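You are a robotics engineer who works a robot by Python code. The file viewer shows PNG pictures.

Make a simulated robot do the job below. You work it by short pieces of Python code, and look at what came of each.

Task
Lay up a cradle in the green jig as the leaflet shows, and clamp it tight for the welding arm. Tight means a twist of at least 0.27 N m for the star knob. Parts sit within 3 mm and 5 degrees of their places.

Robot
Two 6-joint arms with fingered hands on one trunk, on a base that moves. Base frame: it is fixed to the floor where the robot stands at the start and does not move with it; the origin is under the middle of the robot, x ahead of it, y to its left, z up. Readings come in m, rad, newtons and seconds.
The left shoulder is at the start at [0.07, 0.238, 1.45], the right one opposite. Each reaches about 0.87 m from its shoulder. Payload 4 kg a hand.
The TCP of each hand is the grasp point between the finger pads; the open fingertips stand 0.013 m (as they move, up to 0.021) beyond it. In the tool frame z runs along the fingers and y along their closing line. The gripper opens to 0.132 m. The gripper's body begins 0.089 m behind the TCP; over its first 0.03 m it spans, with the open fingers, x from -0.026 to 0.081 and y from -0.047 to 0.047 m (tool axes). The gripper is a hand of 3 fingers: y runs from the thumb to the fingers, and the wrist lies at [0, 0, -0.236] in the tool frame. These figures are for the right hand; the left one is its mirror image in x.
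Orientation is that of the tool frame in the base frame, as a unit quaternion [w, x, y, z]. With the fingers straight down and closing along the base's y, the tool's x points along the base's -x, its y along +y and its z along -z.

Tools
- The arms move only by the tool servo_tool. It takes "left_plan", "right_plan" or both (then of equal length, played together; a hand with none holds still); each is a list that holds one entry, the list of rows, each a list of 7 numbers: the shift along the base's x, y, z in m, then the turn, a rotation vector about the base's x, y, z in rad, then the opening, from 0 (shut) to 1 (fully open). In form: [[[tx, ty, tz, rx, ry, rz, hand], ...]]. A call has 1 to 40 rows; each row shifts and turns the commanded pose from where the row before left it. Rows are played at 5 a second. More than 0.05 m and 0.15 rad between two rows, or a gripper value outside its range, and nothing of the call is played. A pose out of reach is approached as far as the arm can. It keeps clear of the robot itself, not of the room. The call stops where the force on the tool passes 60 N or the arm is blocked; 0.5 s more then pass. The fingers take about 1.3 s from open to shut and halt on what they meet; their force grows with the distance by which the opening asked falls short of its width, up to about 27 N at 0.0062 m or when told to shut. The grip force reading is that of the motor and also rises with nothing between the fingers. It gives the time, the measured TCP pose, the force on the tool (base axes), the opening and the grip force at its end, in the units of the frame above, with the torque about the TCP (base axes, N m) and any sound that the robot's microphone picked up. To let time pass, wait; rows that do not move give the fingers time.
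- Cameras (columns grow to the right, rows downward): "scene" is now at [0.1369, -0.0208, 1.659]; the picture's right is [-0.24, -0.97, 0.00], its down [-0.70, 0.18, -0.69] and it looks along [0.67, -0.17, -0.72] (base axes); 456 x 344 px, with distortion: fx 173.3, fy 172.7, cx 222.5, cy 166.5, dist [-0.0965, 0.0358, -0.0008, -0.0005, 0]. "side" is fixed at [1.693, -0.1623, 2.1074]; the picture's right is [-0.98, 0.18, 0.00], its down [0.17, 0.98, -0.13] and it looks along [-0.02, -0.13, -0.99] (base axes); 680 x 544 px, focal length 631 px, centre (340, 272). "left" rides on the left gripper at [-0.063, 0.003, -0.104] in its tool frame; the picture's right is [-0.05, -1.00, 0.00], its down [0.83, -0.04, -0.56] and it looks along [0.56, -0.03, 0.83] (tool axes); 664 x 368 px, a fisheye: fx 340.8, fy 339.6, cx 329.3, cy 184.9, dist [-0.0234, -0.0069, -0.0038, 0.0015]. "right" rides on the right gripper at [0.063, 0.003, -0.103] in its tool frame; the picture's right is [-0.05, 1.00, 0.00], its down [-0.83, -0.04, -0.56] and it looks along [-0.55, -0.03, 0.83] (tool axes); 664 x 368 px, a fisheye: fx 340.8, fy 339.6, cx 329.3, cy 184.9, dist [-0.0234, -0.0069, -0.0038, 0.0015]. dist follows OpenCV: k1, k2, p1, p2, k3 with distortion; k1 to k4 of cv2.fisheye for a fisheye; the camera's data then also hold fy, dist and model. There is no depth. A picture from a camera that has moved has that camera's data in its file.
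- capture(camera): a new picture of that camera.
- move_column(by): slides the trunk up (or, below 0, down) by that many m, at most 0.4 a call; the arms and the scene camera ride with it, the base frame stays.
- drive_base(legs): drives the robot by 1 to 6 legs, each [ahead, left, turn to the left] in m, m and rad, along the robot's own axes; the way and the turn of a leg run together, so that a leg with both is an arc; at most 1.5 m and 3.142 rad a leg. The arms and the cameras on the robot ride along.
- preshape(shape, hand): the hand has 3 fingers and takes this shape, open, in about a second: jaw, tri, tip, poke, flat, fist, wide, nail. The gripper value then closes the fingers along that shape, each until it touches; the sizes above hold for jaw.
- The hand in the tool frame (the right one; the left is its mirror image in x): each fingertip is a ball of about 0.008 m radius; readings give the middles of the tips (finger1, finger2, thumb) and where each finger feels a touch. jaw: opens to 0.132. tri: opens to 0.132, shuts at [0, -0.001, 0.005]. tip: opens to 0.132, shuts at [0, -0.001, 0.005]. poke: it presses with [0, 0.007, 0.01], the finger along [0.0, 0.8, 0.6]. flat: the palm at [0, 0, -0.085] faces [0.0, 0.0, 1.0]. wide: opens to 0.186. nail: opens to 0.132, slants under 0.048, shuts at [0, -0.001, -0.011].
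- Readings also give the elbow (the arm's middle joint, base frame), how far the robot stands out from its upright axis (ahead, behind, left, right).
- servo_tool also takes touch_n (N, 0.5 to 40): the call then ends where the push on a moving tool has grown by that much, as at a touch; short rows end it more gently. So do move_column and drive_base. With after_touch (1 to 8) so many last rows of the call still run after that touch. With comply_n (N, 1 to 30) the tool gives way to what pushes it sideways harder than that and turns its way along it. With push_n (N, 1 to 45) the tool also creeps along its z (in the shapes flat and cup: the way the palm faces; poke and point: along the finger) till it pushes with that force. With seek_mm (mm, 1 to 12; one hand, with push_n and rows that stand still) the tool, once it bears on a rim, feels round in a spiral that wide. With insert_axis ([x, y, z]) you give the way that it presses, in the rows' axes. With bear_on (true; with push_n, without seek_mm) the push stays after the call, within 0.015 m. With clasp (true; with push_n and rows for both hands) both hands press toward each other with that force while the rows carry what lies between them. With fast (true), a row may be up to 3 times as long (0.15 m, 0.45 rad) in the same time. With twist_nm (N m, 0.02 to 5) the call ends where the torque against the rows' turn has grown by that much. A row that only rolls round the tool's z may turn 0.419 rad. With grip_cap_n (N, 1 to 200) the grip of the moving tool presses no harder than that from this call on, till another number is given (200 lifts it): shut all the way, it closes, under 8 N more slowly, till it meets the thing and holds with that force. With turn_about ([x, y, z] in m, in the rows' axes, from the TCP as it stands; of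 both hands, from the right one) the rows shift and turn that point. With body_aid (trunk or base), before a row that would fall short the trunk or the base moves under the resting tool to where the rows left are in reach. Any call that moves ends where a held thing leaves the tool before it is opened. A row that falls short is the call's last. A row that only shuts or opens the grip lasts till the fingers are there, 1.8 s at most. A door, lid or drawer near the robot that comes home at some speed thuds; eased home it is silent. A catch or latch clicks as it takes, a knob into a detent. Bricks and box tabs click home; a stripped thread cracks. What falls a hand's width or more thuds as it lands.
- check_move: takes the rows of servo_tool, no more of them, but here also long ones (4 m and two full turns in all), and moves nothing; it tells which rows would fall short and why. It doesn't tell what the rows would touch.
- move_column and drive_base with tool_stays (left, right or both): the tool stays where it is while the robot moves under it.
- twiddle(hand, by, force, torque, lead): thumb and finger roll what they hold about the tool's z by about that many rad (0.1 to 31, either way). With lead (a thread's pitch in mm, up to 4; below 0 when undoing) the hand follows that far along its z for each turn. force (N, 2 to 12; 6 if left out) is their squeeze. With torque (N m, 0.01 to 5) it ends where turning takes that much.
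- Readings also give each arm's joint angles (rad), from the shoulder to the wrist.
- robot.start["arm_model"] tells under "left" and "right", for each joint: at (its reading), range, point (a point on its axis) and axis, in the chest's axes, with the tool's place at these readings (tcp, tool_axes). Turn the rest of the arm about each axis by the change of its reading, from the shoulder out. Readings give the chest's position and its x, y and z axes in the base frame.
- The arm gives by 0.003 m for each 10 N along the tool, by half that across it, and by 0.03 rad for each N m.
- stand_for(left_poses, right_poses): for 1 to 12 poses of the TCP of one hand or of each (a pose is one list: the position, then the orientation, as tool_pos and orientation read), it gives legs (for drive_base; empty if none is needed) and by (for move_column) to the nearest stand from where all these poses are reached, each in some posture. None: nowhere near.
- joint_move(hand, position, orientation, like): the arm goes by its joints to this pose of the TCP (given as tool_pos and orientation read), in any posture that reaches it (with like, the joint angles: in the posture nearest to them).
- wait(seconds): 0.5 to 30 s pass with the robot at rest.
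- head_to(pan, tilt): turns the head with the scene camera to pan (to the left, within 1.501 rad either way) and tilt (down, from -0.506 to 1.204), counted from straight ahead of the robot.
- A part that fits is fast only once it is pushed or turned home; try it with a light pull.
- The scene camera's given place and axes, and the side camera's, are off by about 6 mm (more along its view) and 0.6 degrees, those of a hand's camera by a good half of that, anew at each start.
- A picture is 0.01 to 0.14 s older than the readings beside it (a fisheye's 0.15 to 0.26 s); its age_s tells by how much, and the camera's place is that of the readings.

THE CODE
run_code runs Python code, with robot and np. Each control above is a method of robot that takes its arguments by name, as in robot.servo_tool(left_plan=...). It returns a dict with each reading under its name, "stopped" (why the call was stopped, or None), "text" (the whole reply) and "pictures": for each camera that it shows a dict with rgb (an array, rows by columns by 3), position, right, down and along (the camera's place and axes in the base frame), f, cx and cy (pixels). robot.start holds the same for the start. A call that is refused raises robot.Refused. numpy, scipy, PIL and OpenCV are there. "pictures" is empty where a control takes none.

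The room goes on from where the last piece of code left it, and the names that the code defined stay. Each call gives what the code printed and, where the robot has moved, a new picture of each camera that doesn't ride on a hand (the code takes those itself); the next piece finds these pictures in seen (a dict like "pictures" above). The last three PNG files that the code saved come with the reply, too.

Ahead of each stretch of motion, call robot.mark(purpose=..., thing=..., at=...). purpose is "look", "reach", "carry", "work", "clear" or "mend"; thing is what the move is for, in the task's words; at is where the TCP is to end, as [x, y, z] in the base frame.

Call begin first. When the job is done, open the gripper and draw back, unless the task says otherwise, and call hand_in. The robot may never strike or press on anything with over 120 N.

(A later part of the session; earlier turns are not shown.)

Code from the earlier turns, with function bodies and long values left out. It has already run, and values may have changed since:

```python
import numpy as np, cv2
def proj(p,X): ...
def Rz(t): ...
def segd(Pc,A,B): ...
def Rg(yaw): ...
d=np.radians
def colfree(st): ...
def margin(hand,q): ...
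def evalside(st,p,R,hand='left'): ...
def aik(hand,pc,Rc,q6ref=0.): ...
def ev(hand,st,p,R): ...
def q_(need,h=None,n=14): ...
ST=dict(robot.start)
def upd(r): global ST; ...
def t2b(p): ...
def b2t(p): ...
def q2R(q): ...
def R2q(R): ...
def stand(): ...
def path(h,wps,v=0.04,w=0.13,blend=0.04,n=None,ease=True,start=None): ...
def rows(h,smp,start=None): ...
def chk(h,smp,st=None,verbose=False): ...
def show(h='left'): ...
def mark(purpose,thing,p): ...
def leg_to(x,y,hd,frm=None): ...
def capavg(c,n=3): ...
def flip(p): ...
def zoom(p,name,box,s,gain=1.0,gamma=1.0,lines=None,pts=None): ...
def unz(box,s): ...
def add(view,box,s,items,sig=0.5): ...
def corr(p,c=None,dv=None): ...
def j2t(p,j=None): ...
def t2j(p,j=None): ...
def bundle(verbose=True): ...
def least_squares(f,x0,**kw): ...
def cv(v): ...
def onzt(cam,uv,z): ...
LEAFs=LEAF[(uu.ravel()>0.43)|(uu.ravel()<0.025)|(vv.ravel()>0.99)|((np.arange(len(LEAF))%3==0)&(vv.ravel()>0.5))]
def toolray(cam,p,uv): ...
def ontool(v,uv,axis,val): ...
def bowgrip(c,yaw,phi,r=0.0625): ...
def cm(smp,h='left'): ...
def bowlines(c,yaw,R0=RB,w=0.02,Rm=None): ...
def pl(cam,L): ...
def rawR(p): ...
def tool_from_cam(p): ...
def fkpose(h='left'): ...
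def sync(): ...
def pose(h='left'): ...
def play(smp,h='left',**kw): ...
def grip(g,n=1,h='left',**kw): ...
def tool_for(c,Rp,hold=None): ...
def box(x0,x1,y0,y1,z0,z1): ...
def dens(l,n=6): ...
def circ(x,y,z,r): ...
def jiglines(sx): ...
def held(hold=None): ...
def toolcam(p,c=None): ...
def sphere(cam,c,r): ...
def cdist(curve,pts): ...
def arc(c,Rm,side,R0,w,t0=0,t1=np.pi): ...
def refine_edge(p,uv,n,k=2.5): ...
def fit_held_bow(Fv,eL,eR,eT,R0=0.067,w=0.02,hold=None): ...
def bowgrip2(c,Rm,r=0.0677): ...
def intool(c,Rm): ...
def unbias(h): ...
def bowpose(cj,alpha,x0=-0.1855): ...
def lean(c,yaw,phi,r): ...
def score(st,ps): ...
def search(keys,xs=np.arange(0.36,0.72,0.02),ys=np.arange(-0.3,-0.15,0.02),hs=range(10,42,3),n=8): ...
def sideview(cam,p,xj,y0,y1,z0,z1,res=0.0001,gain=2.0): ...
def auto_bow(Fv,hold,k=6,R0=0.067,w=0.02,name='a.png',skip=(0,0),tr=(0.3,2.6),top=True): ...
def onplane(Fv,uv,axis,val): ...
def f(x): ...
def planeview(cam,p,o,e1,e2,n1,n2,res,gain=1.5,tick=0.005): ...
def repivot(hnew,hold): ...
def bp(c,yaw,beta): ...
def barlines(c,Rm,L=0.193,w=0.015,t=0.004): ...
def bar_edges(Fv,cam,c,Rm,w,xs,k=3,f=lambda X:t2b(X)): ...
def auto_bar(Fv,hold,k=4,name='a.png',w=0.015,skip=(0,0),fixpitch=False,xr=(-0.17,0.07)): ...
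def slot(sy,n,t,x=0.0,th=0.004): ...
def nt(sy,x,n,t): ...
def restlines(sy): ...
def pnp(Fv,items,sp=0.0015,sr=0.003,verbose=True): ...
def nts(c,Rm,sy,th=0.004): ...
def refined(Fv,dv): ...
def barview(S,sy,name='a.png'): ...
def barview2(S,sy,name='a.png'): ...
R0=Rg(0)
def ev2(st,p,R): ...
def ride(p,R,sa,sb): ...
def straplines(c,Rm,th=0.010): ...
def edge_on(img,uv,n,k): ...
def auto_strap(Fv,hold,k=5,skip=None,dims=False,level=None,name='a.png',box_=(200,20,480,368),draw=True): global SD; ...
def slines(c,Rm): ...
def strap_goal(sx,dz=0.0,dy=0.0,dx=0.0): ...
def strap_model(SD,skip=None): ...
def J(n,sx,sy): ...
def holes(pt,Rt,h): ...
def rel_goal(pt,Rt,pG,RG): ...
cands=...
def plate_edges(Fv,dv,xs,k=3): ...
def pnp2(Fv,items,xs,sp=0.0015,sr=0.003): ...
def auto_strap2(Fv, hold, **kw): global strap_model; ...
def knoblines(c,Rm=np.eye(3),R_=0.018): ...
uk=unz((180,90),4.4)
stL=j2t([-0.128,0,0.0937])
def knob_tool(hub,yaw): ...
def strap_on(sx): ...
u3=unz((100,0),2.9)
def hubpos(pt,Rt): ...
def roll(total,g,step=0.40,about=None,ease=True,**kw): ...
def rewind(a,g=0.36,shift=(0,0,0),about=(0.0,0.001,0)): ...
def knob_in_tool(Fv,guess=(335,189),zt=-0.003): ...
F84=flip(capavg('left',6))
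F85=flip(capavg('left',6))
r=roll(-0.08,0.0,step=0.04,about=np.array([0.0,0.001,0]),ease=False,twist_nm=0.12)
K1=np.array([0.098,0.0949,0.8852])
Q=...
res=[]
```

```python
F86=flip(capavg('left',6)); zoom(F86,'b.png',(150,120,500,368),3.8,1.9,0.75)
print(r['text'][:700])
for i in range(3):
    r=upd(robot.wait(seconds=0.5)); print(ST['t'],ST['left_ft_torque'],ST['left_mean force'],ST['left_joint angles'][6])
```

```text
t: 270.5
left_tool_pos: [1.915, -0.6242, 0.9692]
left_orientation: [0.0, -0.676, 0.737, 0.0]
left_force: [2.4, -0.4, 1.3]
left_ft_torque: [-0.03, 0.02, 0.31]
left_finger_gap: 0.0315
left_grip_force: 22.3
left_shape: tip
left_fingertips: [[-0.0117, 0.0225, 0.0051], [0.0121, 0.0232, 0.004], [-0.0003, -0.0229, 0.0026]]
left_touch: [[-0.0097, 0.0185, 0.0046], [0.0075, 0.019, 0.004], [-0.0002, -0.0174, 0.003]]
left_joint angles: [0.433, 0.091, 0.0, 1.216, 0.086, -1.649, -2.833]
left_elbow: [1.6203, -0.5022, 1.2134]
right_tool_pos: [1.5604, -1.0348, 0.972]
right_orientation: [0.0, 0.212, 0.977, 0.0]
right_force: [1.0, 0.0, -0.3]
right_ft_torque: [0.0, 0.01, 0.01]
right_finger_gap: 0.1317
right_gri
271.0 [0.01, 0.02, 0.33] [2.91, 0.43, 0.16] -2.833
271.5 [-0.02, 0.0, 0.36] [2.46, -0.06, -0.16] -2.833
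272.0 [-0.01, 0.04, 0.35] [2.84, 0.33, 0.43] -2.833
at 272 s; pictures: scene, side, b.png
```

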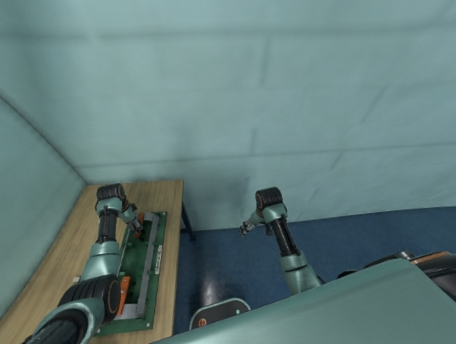

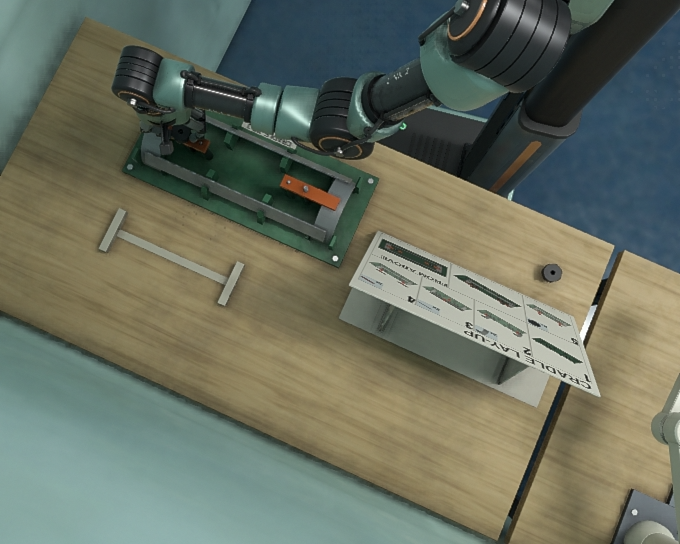

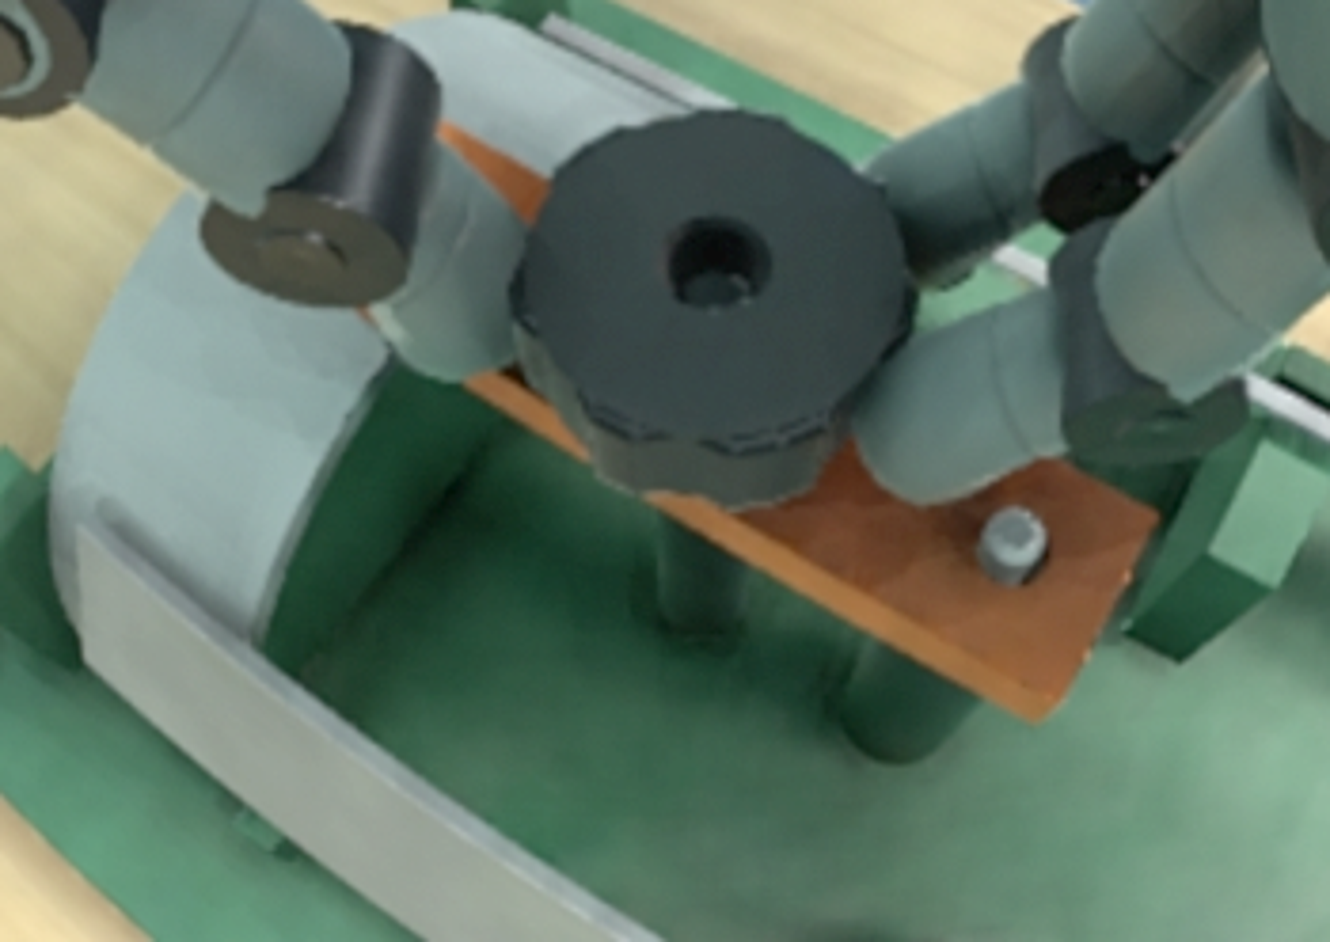

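```python
p,R=pose(); pu=p+[-0.005,-0.005,0.04]
mark('clear','star knob',pu)
r=play([(p,R,0.28),(p+[0,0,0.001],R,0.37),(p+[0,0,0.014],R,0.42),(p+[-0.002,-0.002,0.031],Rz(0.12)@R,0.42),(pu,Rz(0.26)@R,0.42)])
F87=flip(capavg('left',6)); zoom(F87,'a.png',(100,0,564,368),2.9,1.6,0.8)
st1=stand(); st4=(0.32,-0.46,d(43),st1[3]); p,R=pose(); lg=leg_to(*st4[:3]); print(lg)
for u_ in np.linspace(0,1,6):
    th=lg[2]*u_; V=np.array([[np.sin(th),-(1-np.cos(th))],[1-np.cos(th),np.sin(th)]])/lg[2]; xy=np.array(st1[:2])+Rz(st1[2])[:2,:2]@V@lg[:2]
    s_=(xy[0],xy[1],st1[2]+th,st1[3]); q=ride(p,R,st1,s_); print(np.round(s_,3),q[0].round(3),ev2(s_,*q),colfree(s_),'cam %.3f'%np.linalg.norm(LEAFs-(q[0]+q[1]@[-0.1,0,-0.12]),axis=1).min())
```

```text
t 273.9 stop: None | p [0.8458 0.1604 1.0118] rpy [  0.36  -0.1  133.73] F [-0.048  -0.6385 -0.5   ] T [-0.0004  0.0361 -0.04  ] gap 0.0555 grip 0.1 zc 1.4901
   err to aim mm [0.6 3.7 2.3] deg [ 0.17  0.3  -0.54] | reading-cam [-1.2 -0.3  0.3]
[-0.14789189118178603, -0.2098750402590757, 0.5808159758610563]
[ 0.359 -0.21   0.17   1.49 ] [0.846 0.16  1.012] q [ 0.43  0.1   0.    1.34  0.1  -1.78 -2.57] el [0.54 0.1  1.21] upper 0.246 fore1 0.231 fore2 0.329 hand 0.423 True cam 0.345
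[ 0.339 -0.257  0.286  1.49 ] [0.78  0.167 1.012] q [ 0.43  0.1   0.    1.34  0.1  -1.78 -2.57] el [0.48 0.07 1.21] upper 0.254 fore1 0.237 fore2 0.289 hand 0.359 True cam 0.274
[ 0.326 -0.307  0.402  1.49 ] [0.714 0.166 1.012] q [ 0.43  0.1   0.    1.34  0.1  -1.78 -2.57] el [0.43 0.03 1.21] upper 0.280 fore1 0.251 fore2 0.263 hand 0.297 True cam 0.207
[ 0.318 -0.358  0.518  1.49 ] [0.649 0.157 1.012] q [ 0.43  0.1   0.    1.34  0.1  -1.78 -2.57] el [ 0.38 -0.01  1.21] upper 0.316 fore1 0.256 fore2 0.256 hand 0.241 True cam 0.154
[ 0.316 -0.409  0.634  1.49 ] [0.585 0.14  1.012] q [ 0.43  0.1   0.    1.34  0.1  -1.78 -2.57] el [ 0.34 -0.05  1.21] upper 0.356 fore1 0.269 fore2 0.250 hand 0.197 True cam 0.129
[ 0.32 -0.46  0.75  1.49] [0.524 0.117 1.012] q [ 0.43  0.1   0.    1.34  0.1  -1.78 -2.57] el [ 0.3  -0.1   1.21] upper 0.400 fore1 0.299 fore2 0.241 hand 0.175 True cam 0.148
at 274 s; pictures: scene, side, a.png
```

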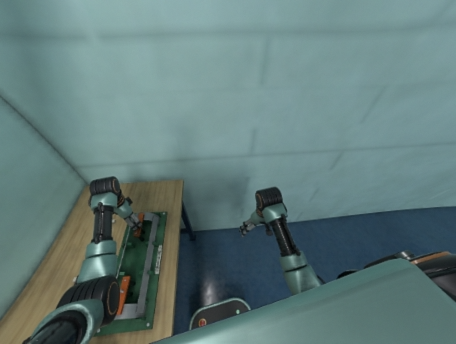

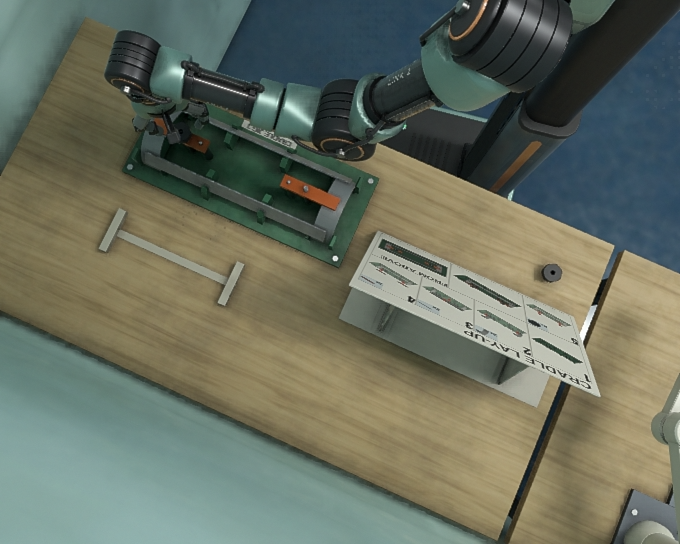

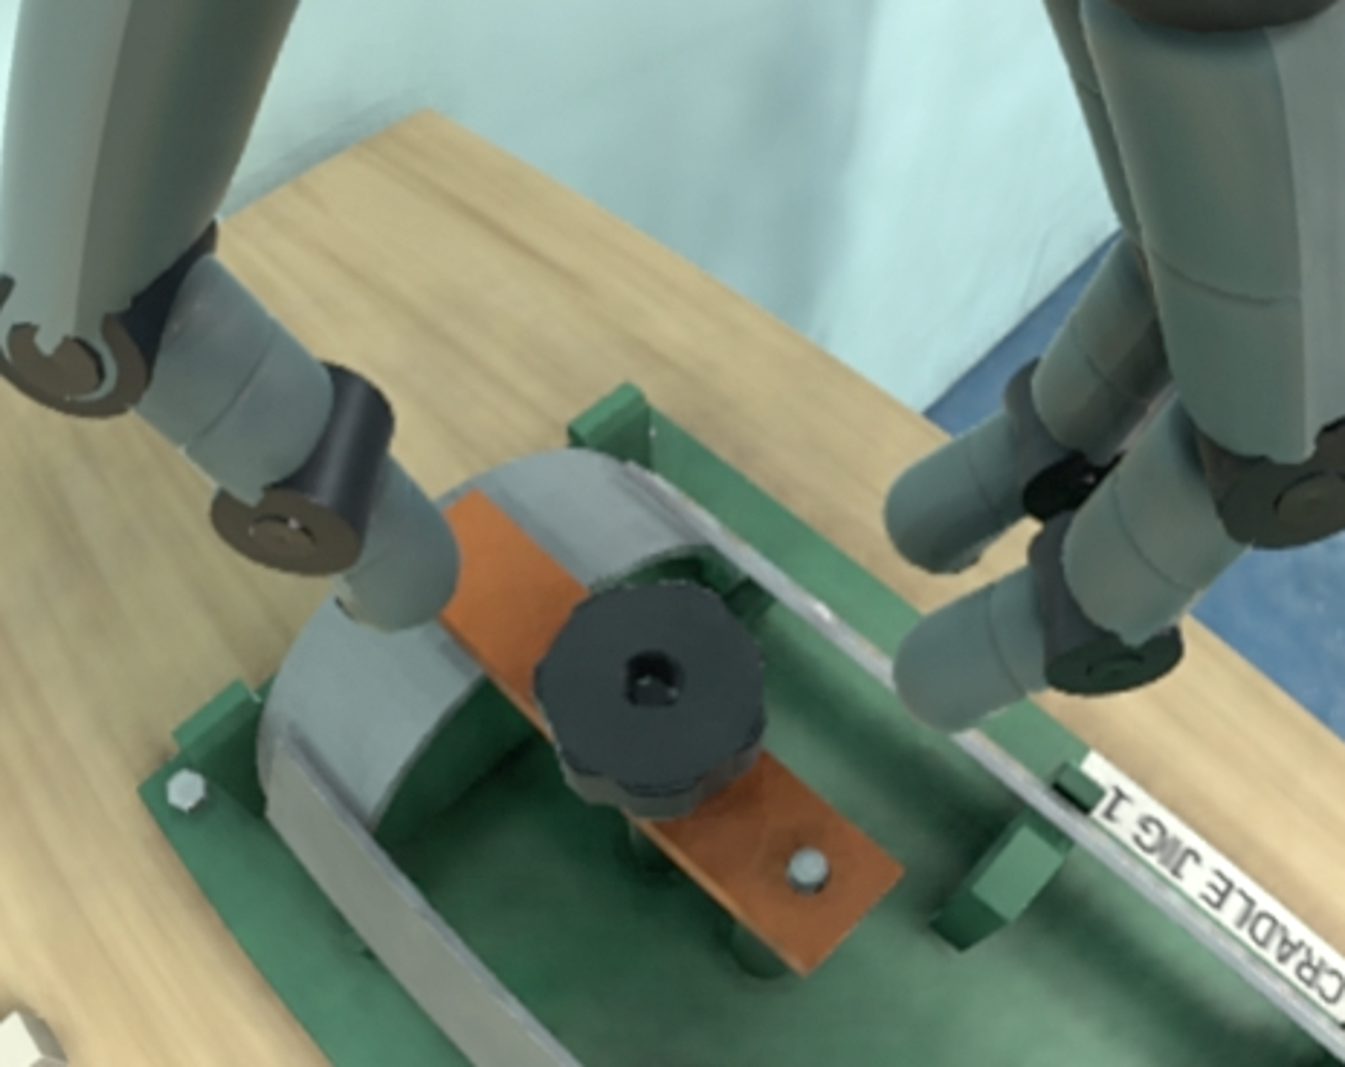

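```python
mark('reach','second star knob',K1-[0,0,0.003])
r=upd(robot.drive_base(legs=[lg])); sync(); show(); print(stand())
RK1=Rg(d(-40))
smp=path('left',[([0.40,0.085,0.995],Rg(d(-145)),0.42),([0.25,0.075,0.955],Rg(d(-90)),0.42),([0.115,0.09,0.92],Rg(d(-46)),0.42),(K1+[0,0,0.024],RK1,0.42)],v=0.036,w=0.14,blend=0.03)
chk('left',smp); t=robot.check_move(left_plan=[rows('left',smp)])['text'].split('\n')[0]; print(t)
camcl=min(np.linalg.norm(LEAFs-(p_+R_@q),axis=1).min() for p_,R_,g in smp for q in([-0.1,0,-0.11],[-0.1,0,-0.15],[0,-0.065,-0.045],[0,0.065,-0.045],[0,0.04,0.01],[0,-0.04,0.01])); print('hand clearance',camcl)
assert 'every row' in t and camcl>0.03 and ST['stopped'] is None
r=play(smp); print(ST['left_joint angles'])
F88=flip(capavg('left',6)); zoom(F88,'a.png',(180,90,480,340),4.4,1.6,0.8,lines=pl(corr(F88),knoblines(K1)))
```

```text
t 276.6 stop: None | p [0.5242 0.1198 1.0106] rpy [  0.38   0.03 167.24] F [ 0.4995 -0.0219 -0.5   ] T [-0.0248 -0.0169 -0.01  ] gap 0.0555 grip 0.0 zc 1.4886
(np.float64(0.31992093284162154), np.float64(-0.4598905346803865), np.float64(0.7576756024965056), 1.4886)
left rows 22 min margin 0.20 min leaflet clearance 0.091 q6 -2.51 0.13 max dq 0.15
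every row is in reach
hand clearance 0.07830988275402209
t 282.2 stop: None | p [0.0985 0.0962 0.9073] rpy [  0.04  -0.06 -40.03] F [ 0.1432 -0.3866  0.5   ] T [ 0.0495  0.0339 -0.01  ] gap 0.0555 grip 0.1 zc 1.4903
   err to aim mm [ 0.5  1.3 -1.9] deg [-0.01 -0.08 -0.03] | reading-cam [-0.8 -1.6  0.1]
[-0.777, 1.145, 0.0, 1.585, 1.133, -0.799, 0.131]
at 282 s; pictures: scene, side, a.png
```

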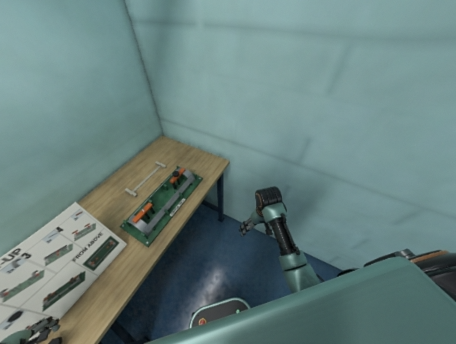

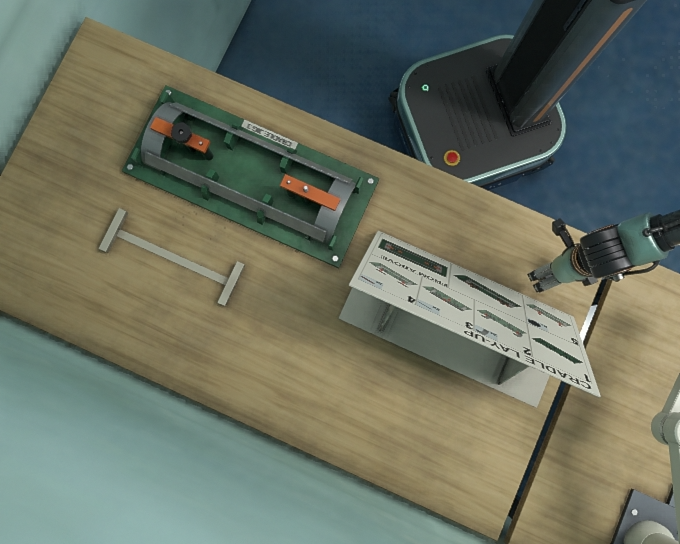

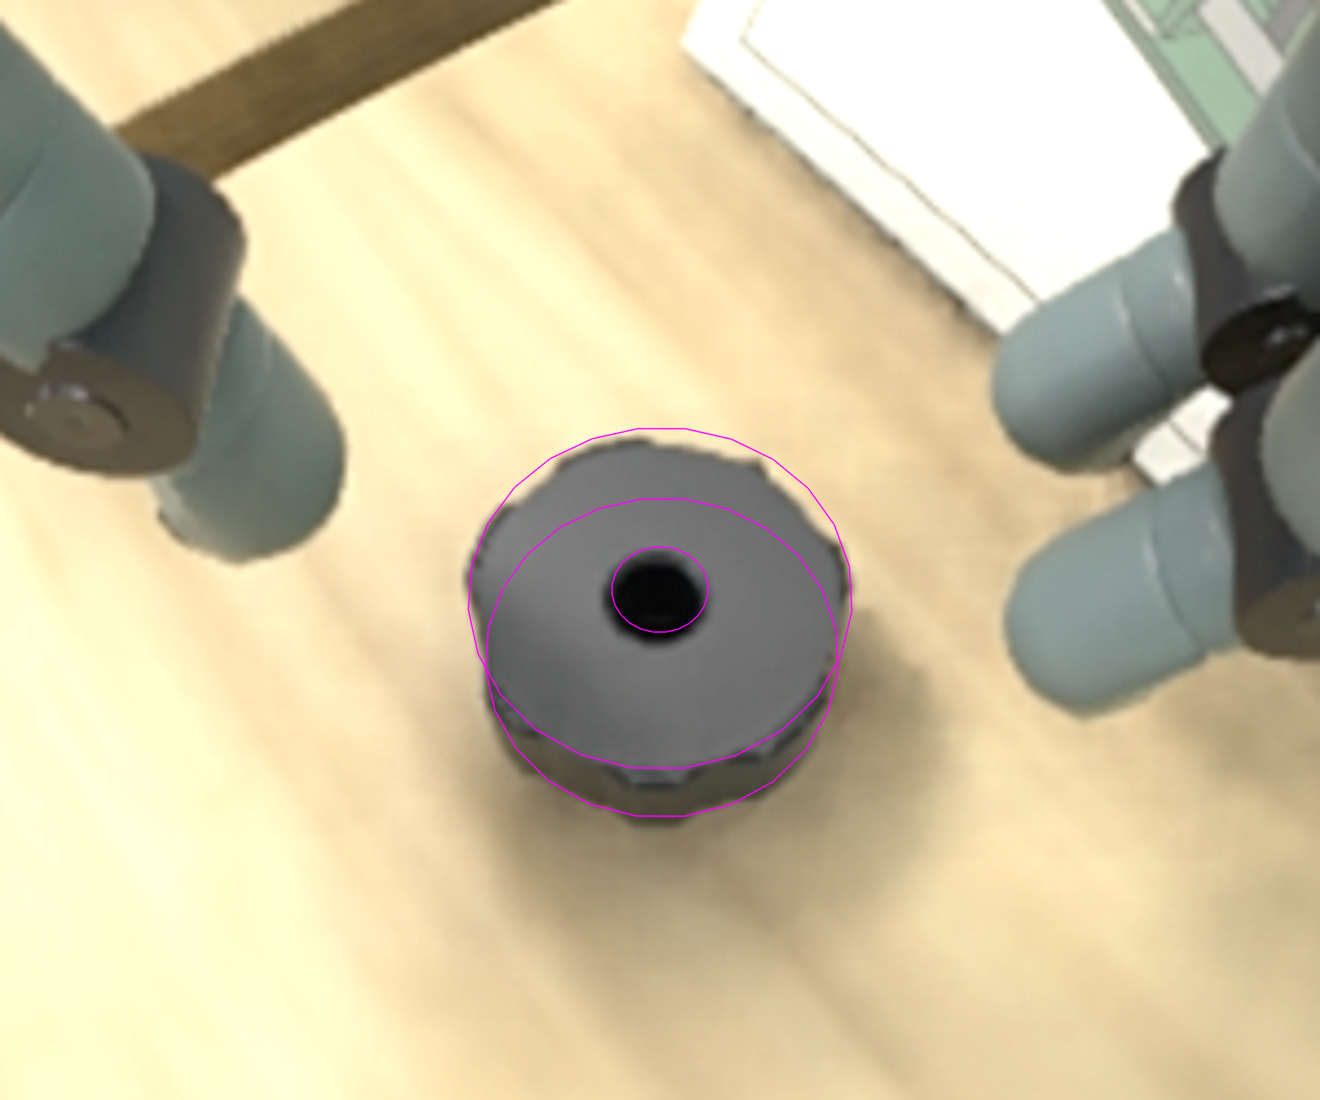

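```python
p,R=pose(); kc=onzt(corr(F88),uk(657,596),0.8845)[0]; print(kc,R.T@(kc-p))
pa=kc+RK1@[0,-0.001,0]+[0,0,-0.0025]
r=play(path('left',[(pa,RK1,0.36)],v=0.011))
F89=flip(capavg('left',5)); kn=knob_in_tool(F89,(335,190)); zoom(F89,'a.png',(220,110,440,280),6,1.3,0.9)
p,R=pose(); pa=p+R@[np.clip(kn[0],-0.001,0.001)*0.5,np.clip(kn[1]-0.0011,-0.002,0.002),0]
r=play([(pa,R,0.33),(pa,R,0.26),(pa,R,0.0)],grip_cap_n=14); Rgrasp=pose()[1]
F90=flip(capavg('left',5)); kn=knob_in_tool(F90)
mark('carry','second star knob',stL+[0,0,0.011])
p,R=pose(); r=play(path('left',[(p+[0.006,-0.003,0.03],R,0.0)],n=3,ease=False))
F91=flip(capavg('left',6)); kT=knob_in_tool(F91); kA=Rgrasp.T@np.array([0,0,-1.0]); print(kA)
zoom(F90,'b.png',(220,110,440,280),6,1.5,0.8); zoom(F91,'c.png',(220,110,440,280),6,1.5,0.8)
```

```text
[0.0981 0.0944 0.8845] [-0.0008 -0.0016  0.0228]
t 283.6 stop: None | p [0.0968 0.0937 0.8847] rpy [ -0.01  -0.14 -40.01] F [ 0.2999  0.4473 -0.1   ] T [-0.0026 -0.0139  0.02  ] gap 0.0466 grip 0.0 zc 1.4903
   err to aim mm [-0.7  0.1  2.7] deg [-0.1  -0.1  -0.01] | reading-cam [-0.5 -1.8 -0.3]
bore px [332.7 192.9  13.1] tool mm [-1.16  0.13 -3.  ]
t 285.3 stop: None | p [0.0972 0.0921 0.8837] rpy [ -0.02  -0.11 -40.02] F [-0.9906 -0.6772 -0.4   ] T [-0.0052 -0.0278 -0.02  ] gap 0.0312 grip 14.4 zc 1.4903
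   err to aim mm [ 0.6 -0.6 -1.1] deg [ 0.02  0.03 -0.  ] | reading-cam [-2.2 -1.9  1.4]
    ['left_touch: [[-0.0079, 0.0177, 0.005], [0.01, 0.019, 0.0045], [0.0009, -0.0175, 0.0036]]']
bore px [336.8 189.9  13.5] tool mm [ 0.15  1.48 -3.  ]
t 286.3 stop: None | p [0.102  0.0896 0.9157] rpy [  0.02  -0.04 -39.93] F [-0.0303  0.2215 -0.5   ] T [-0.0087  0.0304  0.01  ] gap 0.0312 grip 14.0 zc 1.4903
   err to aim mm [-1.2  0.5  2. ] deg [0.07 0.03 0.09] | reading-cam [ 0.5 -2.5  0.2]
    ['left_touch: [[-0.008, 0.0185, 0.0051], [0.0109, 0.0189, 0.0053], [0.0014, -0.0169, 0.0046]]']
bore px [336.3 189.9  13.3] tool mm [ 0.12  1.31 -3.  ]
[0.0019 0.0003 1.    ]
at 286 s; pictures: scene, side, a.png, b.png, c.png
```

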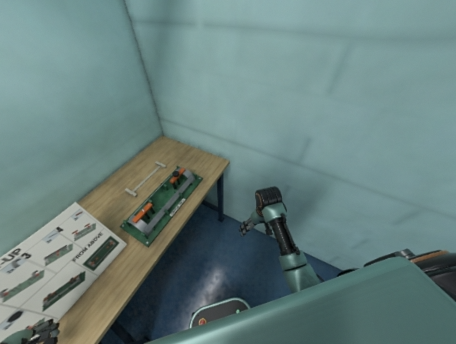

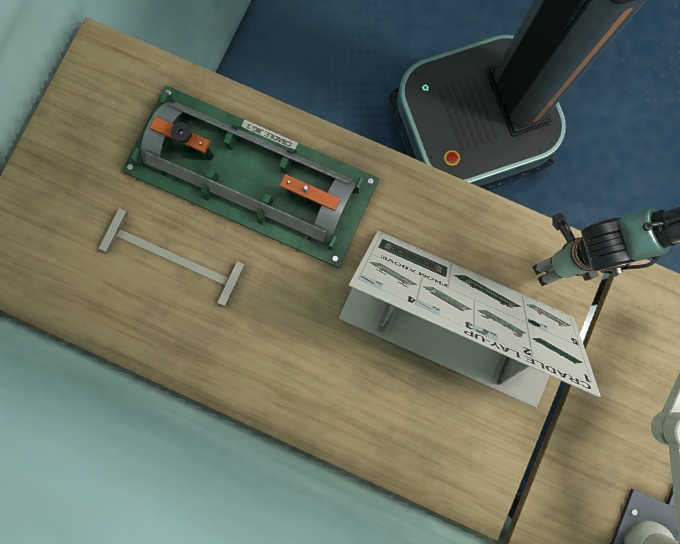

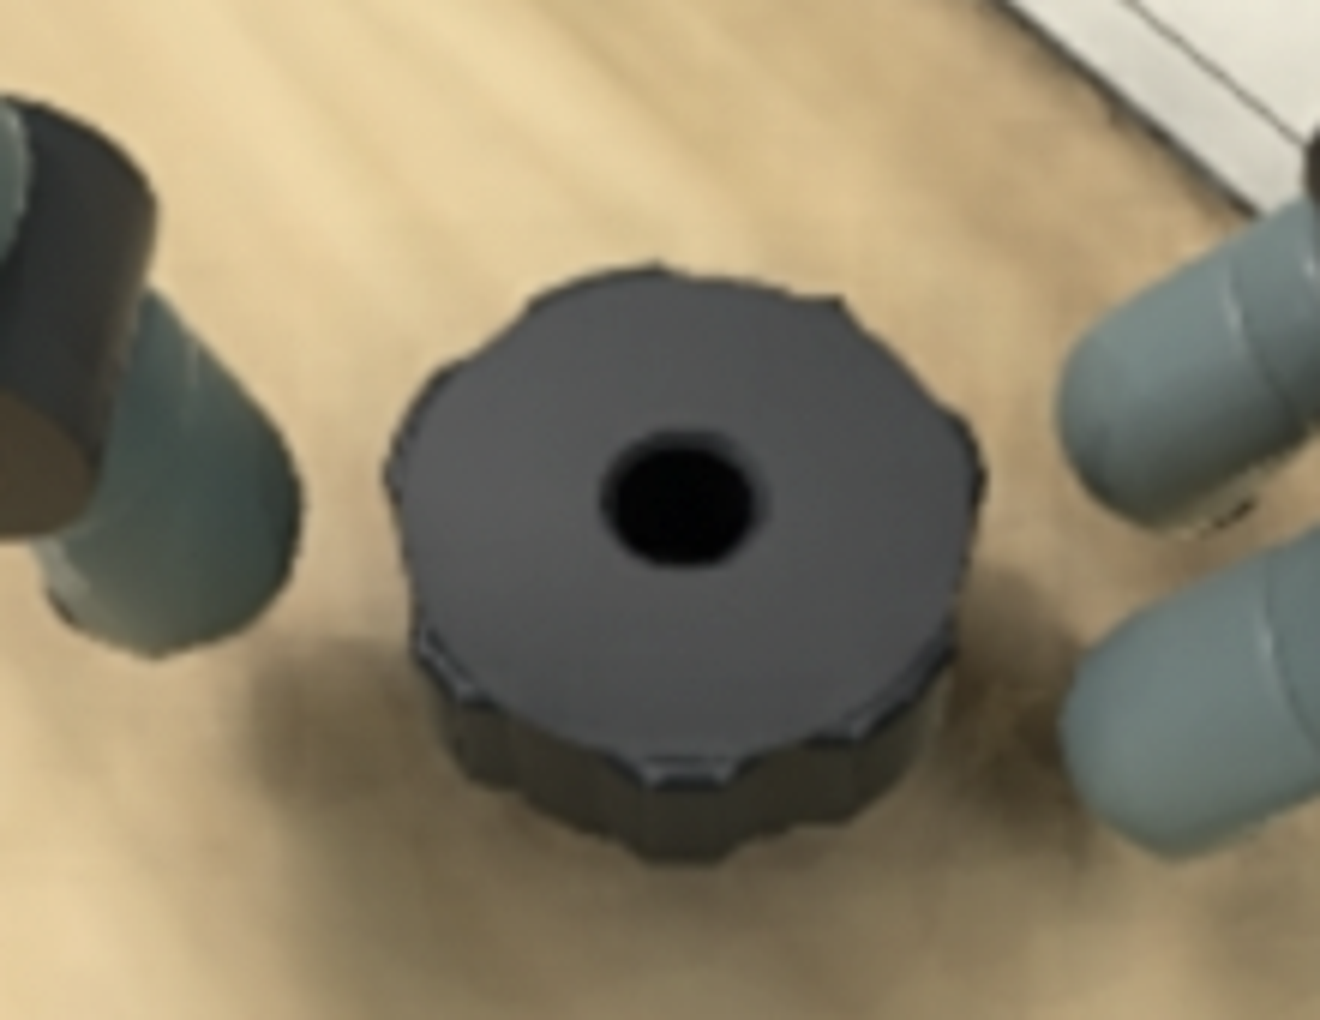

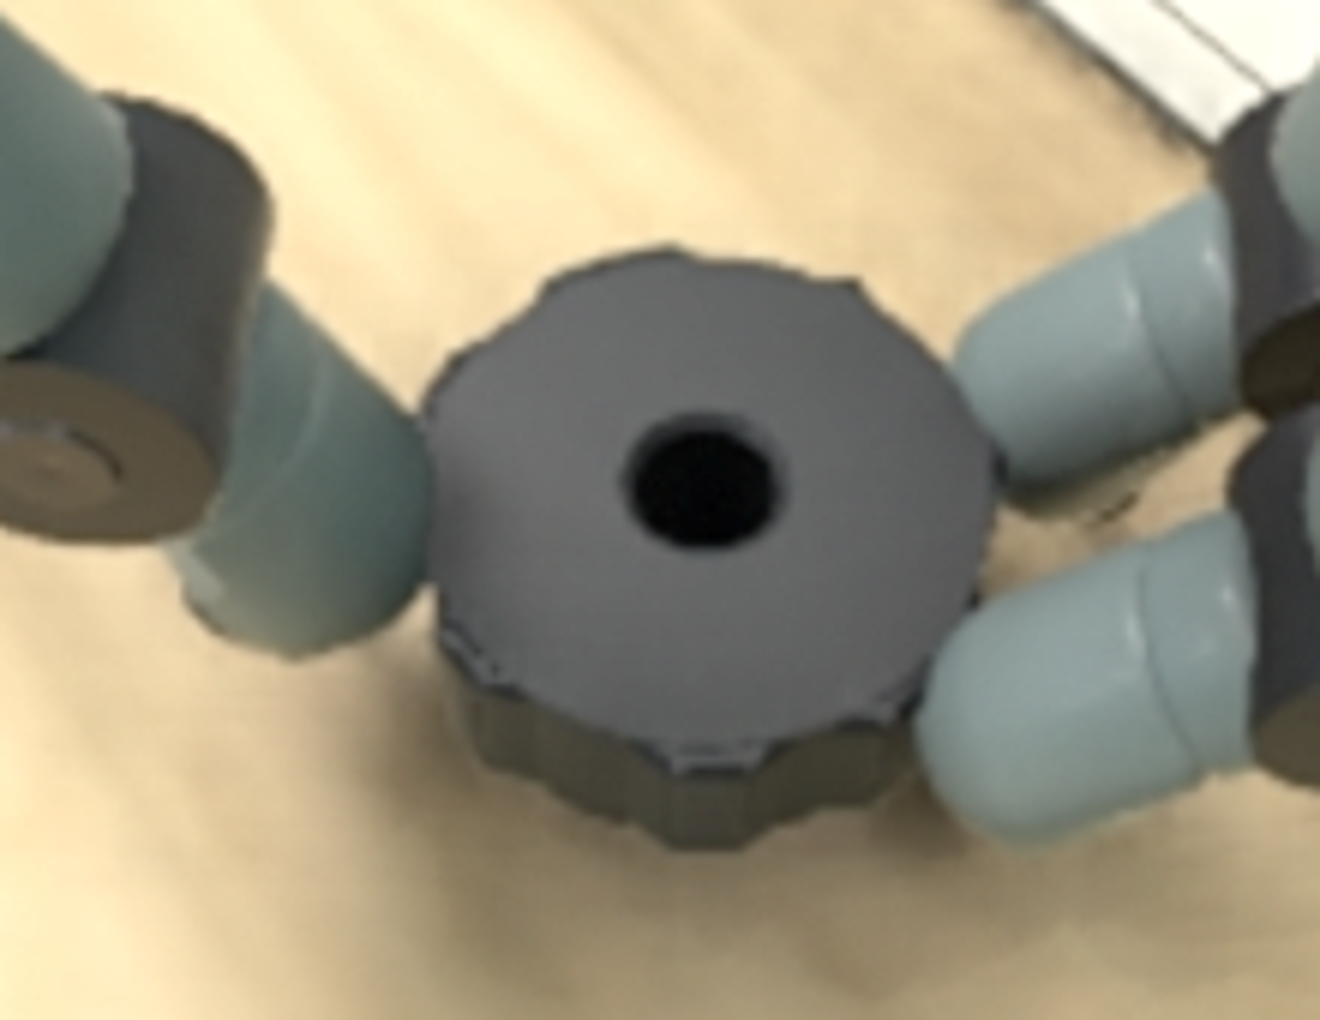

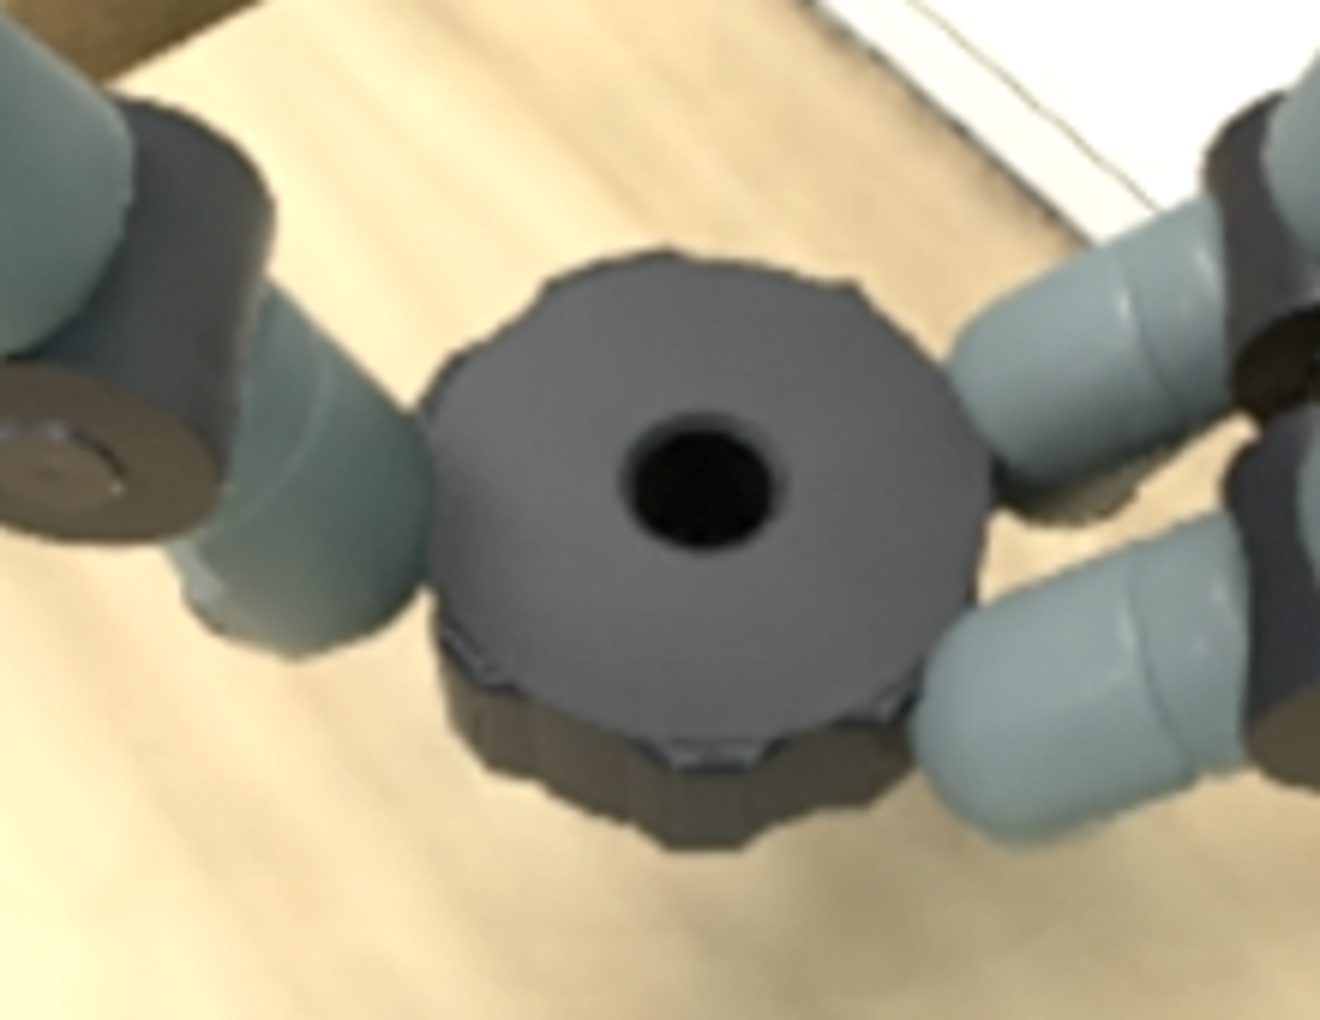

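```python
kT=onplane(F91,(336.3,189.6),2,-0.0013); print(kT)
q=ev('left',stand(),stL+[0,0,0.03],Rg(d(90)))[2]; yw=d(90)+2.85-q[6]; print(np.degrees(yw))
pV,RV=knob_tool(stL+[0,0,0.006],yw)
smp=path('left',[([0.25,0.07,0.96],Rg(d(5)),0.0),([0.42,0.08,1.005],Rg(d(60)),0.0),(pV+[-0.022,-0.012,0.01],Rg(yw-d(8)),0.0),(pV,RV,0.0)],v=0.036,w=0.14,blend=0.03)
chk('left',smp); t=robot.check_move(left_plan=[rows('left',smp)])['text'].split('\n')[0]; print(t)
camcl=min(np.linalg.norm(LEAFs-(p_+R_@q),axis=1).min() for p_,R_,g in smp for q in([-0.1,0,-0.11],[-0.1,0,-0.15],[0,-0.065,-0.045],[0,0.065,-0.045])); print('hand clearance',camcl)
assert 'every row' in t and camcl>0.035
r=play(smp); print(ST['left_joint angles'])
F92=flip(capavg('left',6)); knob_in_tool(F92)
zoom(F92,'a.png',(100,0,564,368),2.9,1.3,0.85)
zoom(F92,'b.png',(100,0,564,368),2.9,1.3,0.85,pts=proj(corr(F92),t2b(j2t(np.array(cands)))),lines=pl(corr(F92),strap_on(-1)+jiglines(-1)))
```

```text
[ 0.0013  0.0013 -0.0013]
118.3361503408268
left rows 22 min margin 0.18 min leaflet clearance 0.098 q6 0.27 2.85 max dq 0.18
every row is in reach
hand clearance 0.09565743908042004
t 291.9 stop: None | p [0.5918 0.1607 0.9931] rpy [ -0.15  -0.03 118.55] F [-0.2561  0.5517 -0.3   ] T [-0.033  -0.0226  0.02  ] gap 0.0309 grip 13.8 zc 1.4904
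   err to aim mm [-1.4 -1.2 -1.9] deg [-0.01 -0.16  0.21] | reading-cam [ 0.6 -1.7  0.1]
    ['left_touch: [[-0.0082, 0.018, 0.0053], [0.0099, 0.019, 0.0049], [0.0015, -0.0171, 0.0044]]']
[0.712, 0.038, 0.0, 0.841, 0.03, -1.548, 2.854]
bore px [337.3 190.1  13.7] tool mm [ 0.04  1.67 -3.  ]
at 292 s; pictures: scene, side, a.png, b.png
```

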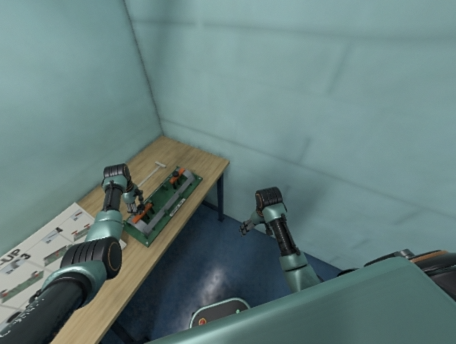

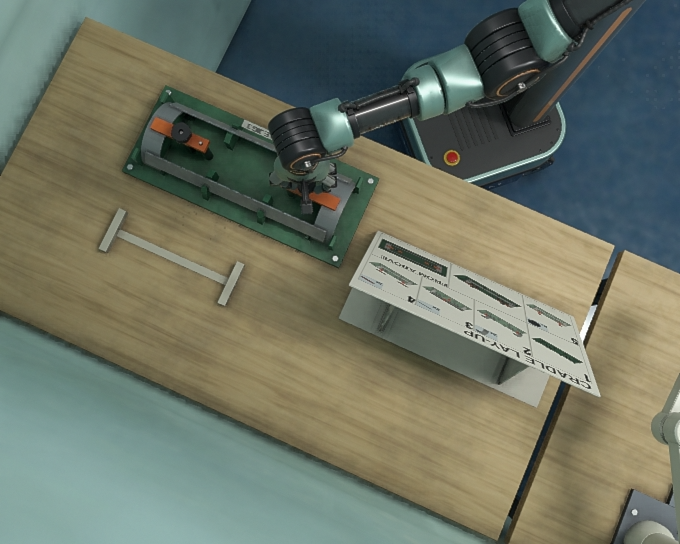

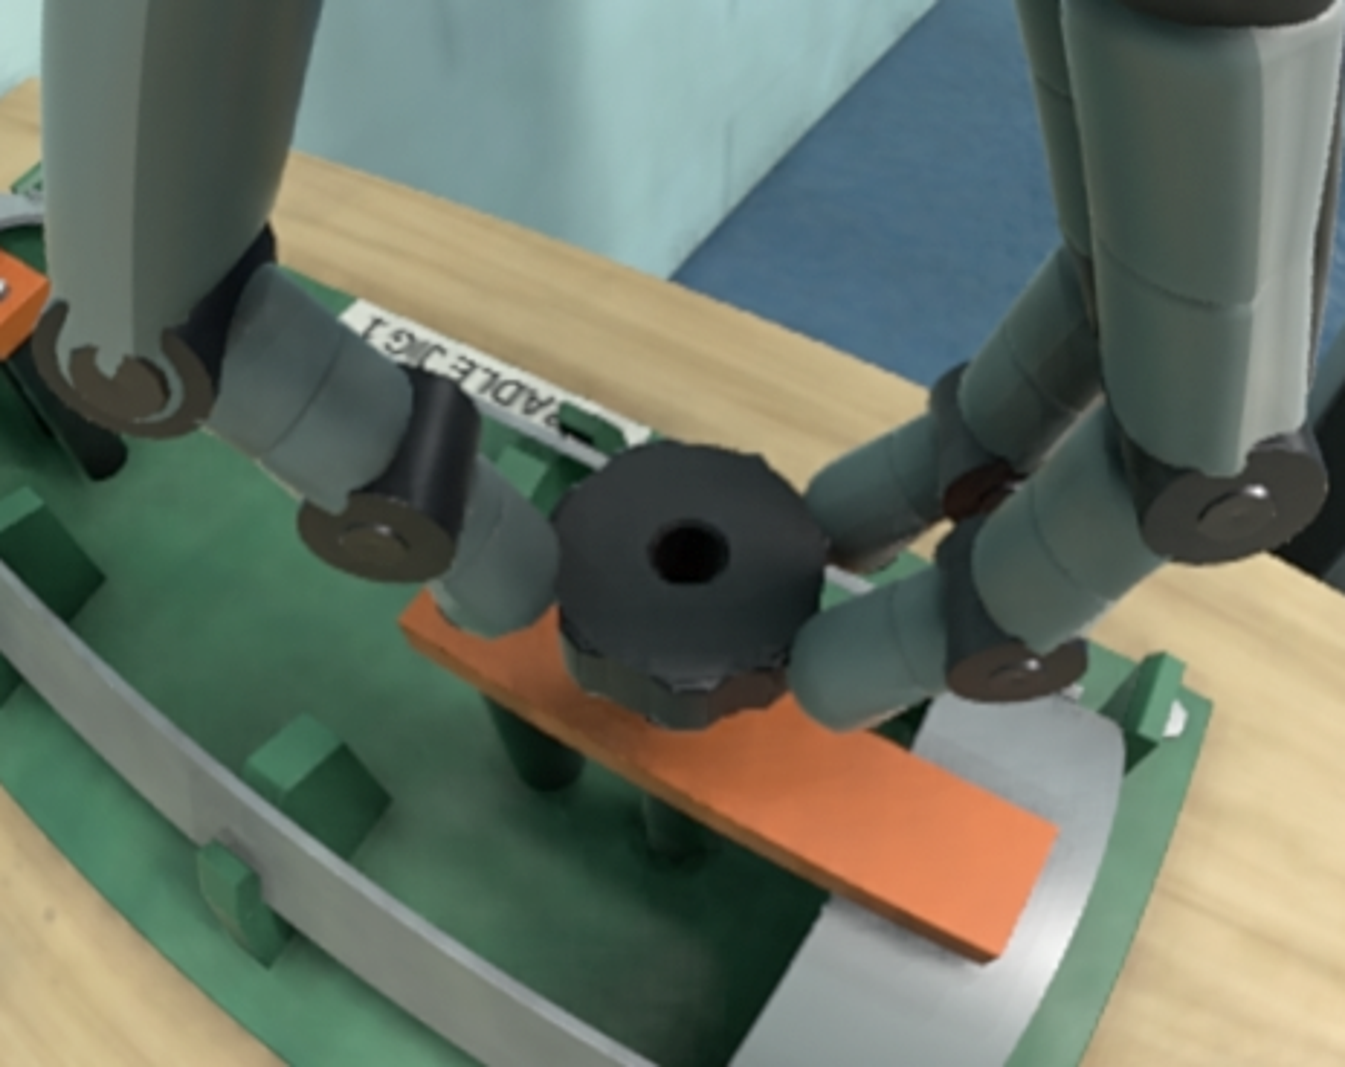

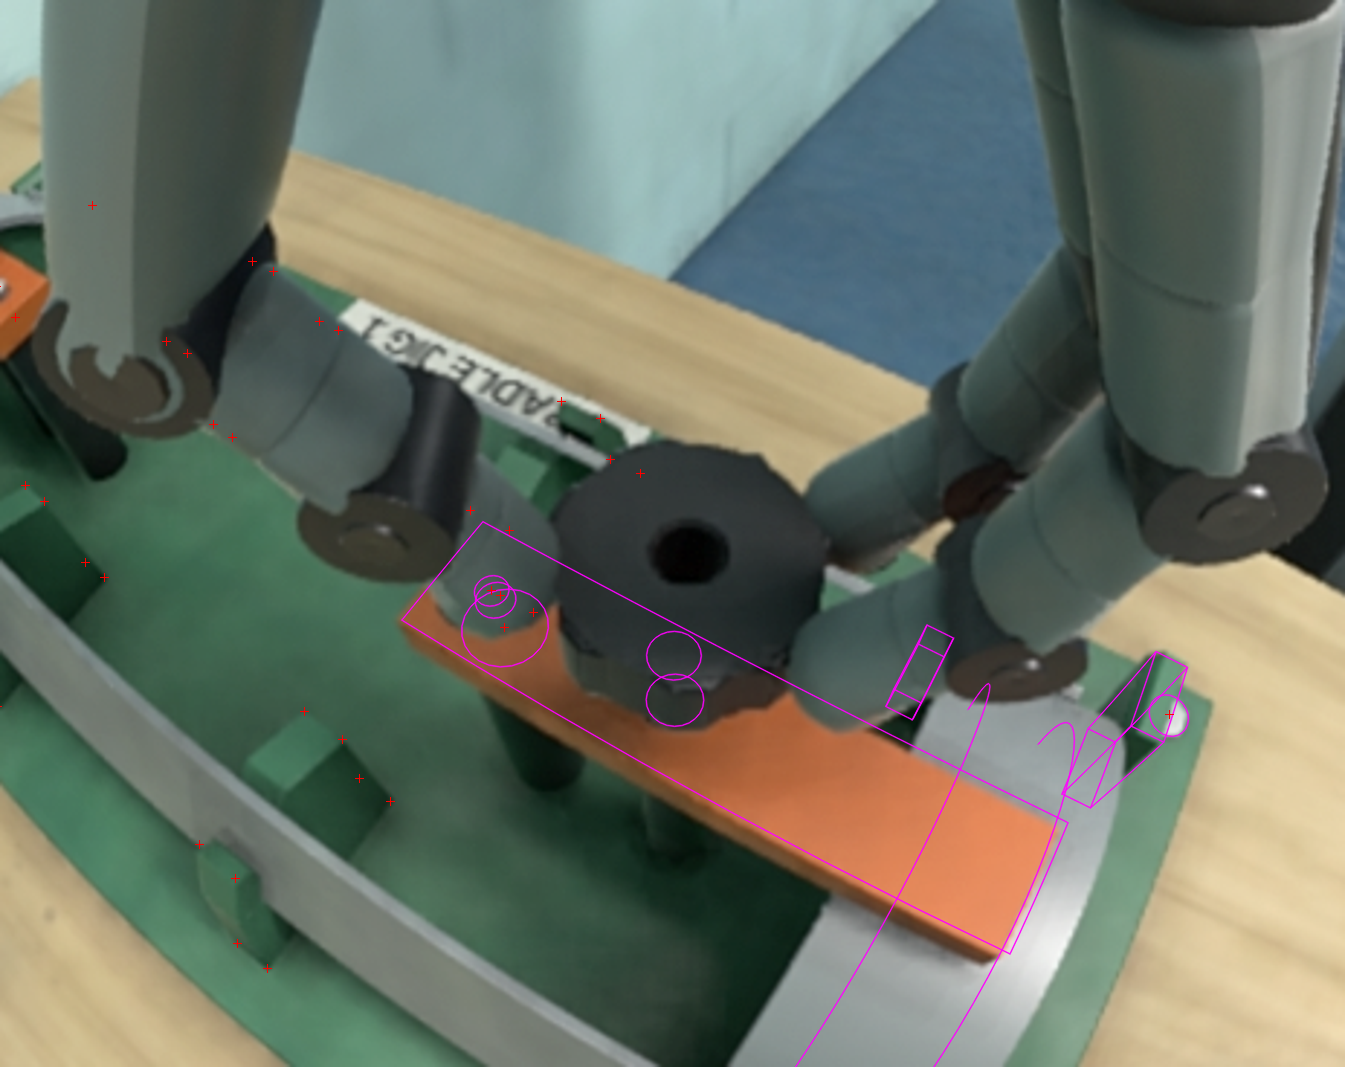

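```python
it=[(J('rti',-1,1),u3(304,714)),(J('rto',-1,1),u3(342,740)),(J('rbo',-1,1),u3(391,801)),(J('reo',-1,1),u3(267,968)),(J('rbi',1,1),u3(104,577)),(J('rti',1,1),u3(44,502)),(J('corner',-1,-1),u3(1214,704)),(J('tto',-1,-1),u3(1186,661)),(J('pin',1,1),u3(1,288)),(J('lipi',-1,1),u3(200,847))]
dp,dr,dv=pnp(F92,it); pt,Rt=refined(F92,dv)
kT=onplane(F92,(337.3,190.0),2,-0.0012); hubpos(pt,Rt)
hub=pt+Rt@(kT+0.024*kA); off=stL-hub; print(off*1000)
assert np.hypot(*off[:2])<0.004
p,R=pose(); pa=p+[off[0],off[1],-0.0005]; pb=pa+[0,0,-0.018]
smp=[(pa,R,0.0),(pa,R,0.0)]+path('left',[(pb,R,0.0)],n=8,ease=False,start=(pa,R))
pz0=p[2]; r=play(smp,touch_n=3); print('hub z',(t2j(hub)[2]+pose()[0][2]-pz0)*1000)
F93=flip(capavg('left',6)); knob_in_tool(F93); zoom(F93,'a.png',(150,120,500,368),3.8,1.6,0.8,lines=pl(corr(F93),strap_on(-1)))
```

```text
dp mm [-0.3 -0.   0.3] dr mrad [-0.2 -1.   0.5] res [ 0.3 -0.6  0.3  0.  -0.1  0.4  0.   0.2  0.2  0.4  0.3  0.1 -0.  -1.1 -0.   1.8 -1.2 -0.2 -0.2 -0.8] sd [0.3 0.3 0.3 2.6 2.1 1.7]
hub bottom (jig mm) [-129.9   -1.3   98.1] axis [ 0.004 -0.    -1.   ]
[ 1.9236  1.3218 -4.3615]
t 294.3 stop: stopped in row 10 (left hand): the force on the tool changed by as much as was asked; the commanded pose now lies on the row's line, as far along as the tool got | p [0.5937 0.1627 0.9792] rpy [ -0.1    0.03 118.49] F [-1.9635 -0.4944  1.5   ] T [-0.0313  0.0634  0.    ] gap 0.0308 grip 13.9 zc 1.4904
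   err to aim mm [0.  0.6 4.7] deg [-0.08  0.02 -0.06] | reading-cam [-0.5 -1.6 -0.1]
    ['left_touch: [[-0.007, 0.0188, 0.0052], [0.0102, 0.0192, 0.0055], [0.0011, -0.017, 0.0029]]', "stopped in row 10 (left hand): the force on the tool changed by as much as was asked; the commanded pose now lies on the row's line, as far along as the tool got"]
hub z 84.22845566711568
bore px [337.5 190.1  14. ] tool mm [ 0.05  1.74 -3.  ]
at 294 s; pictures: scene, side, a.png
```

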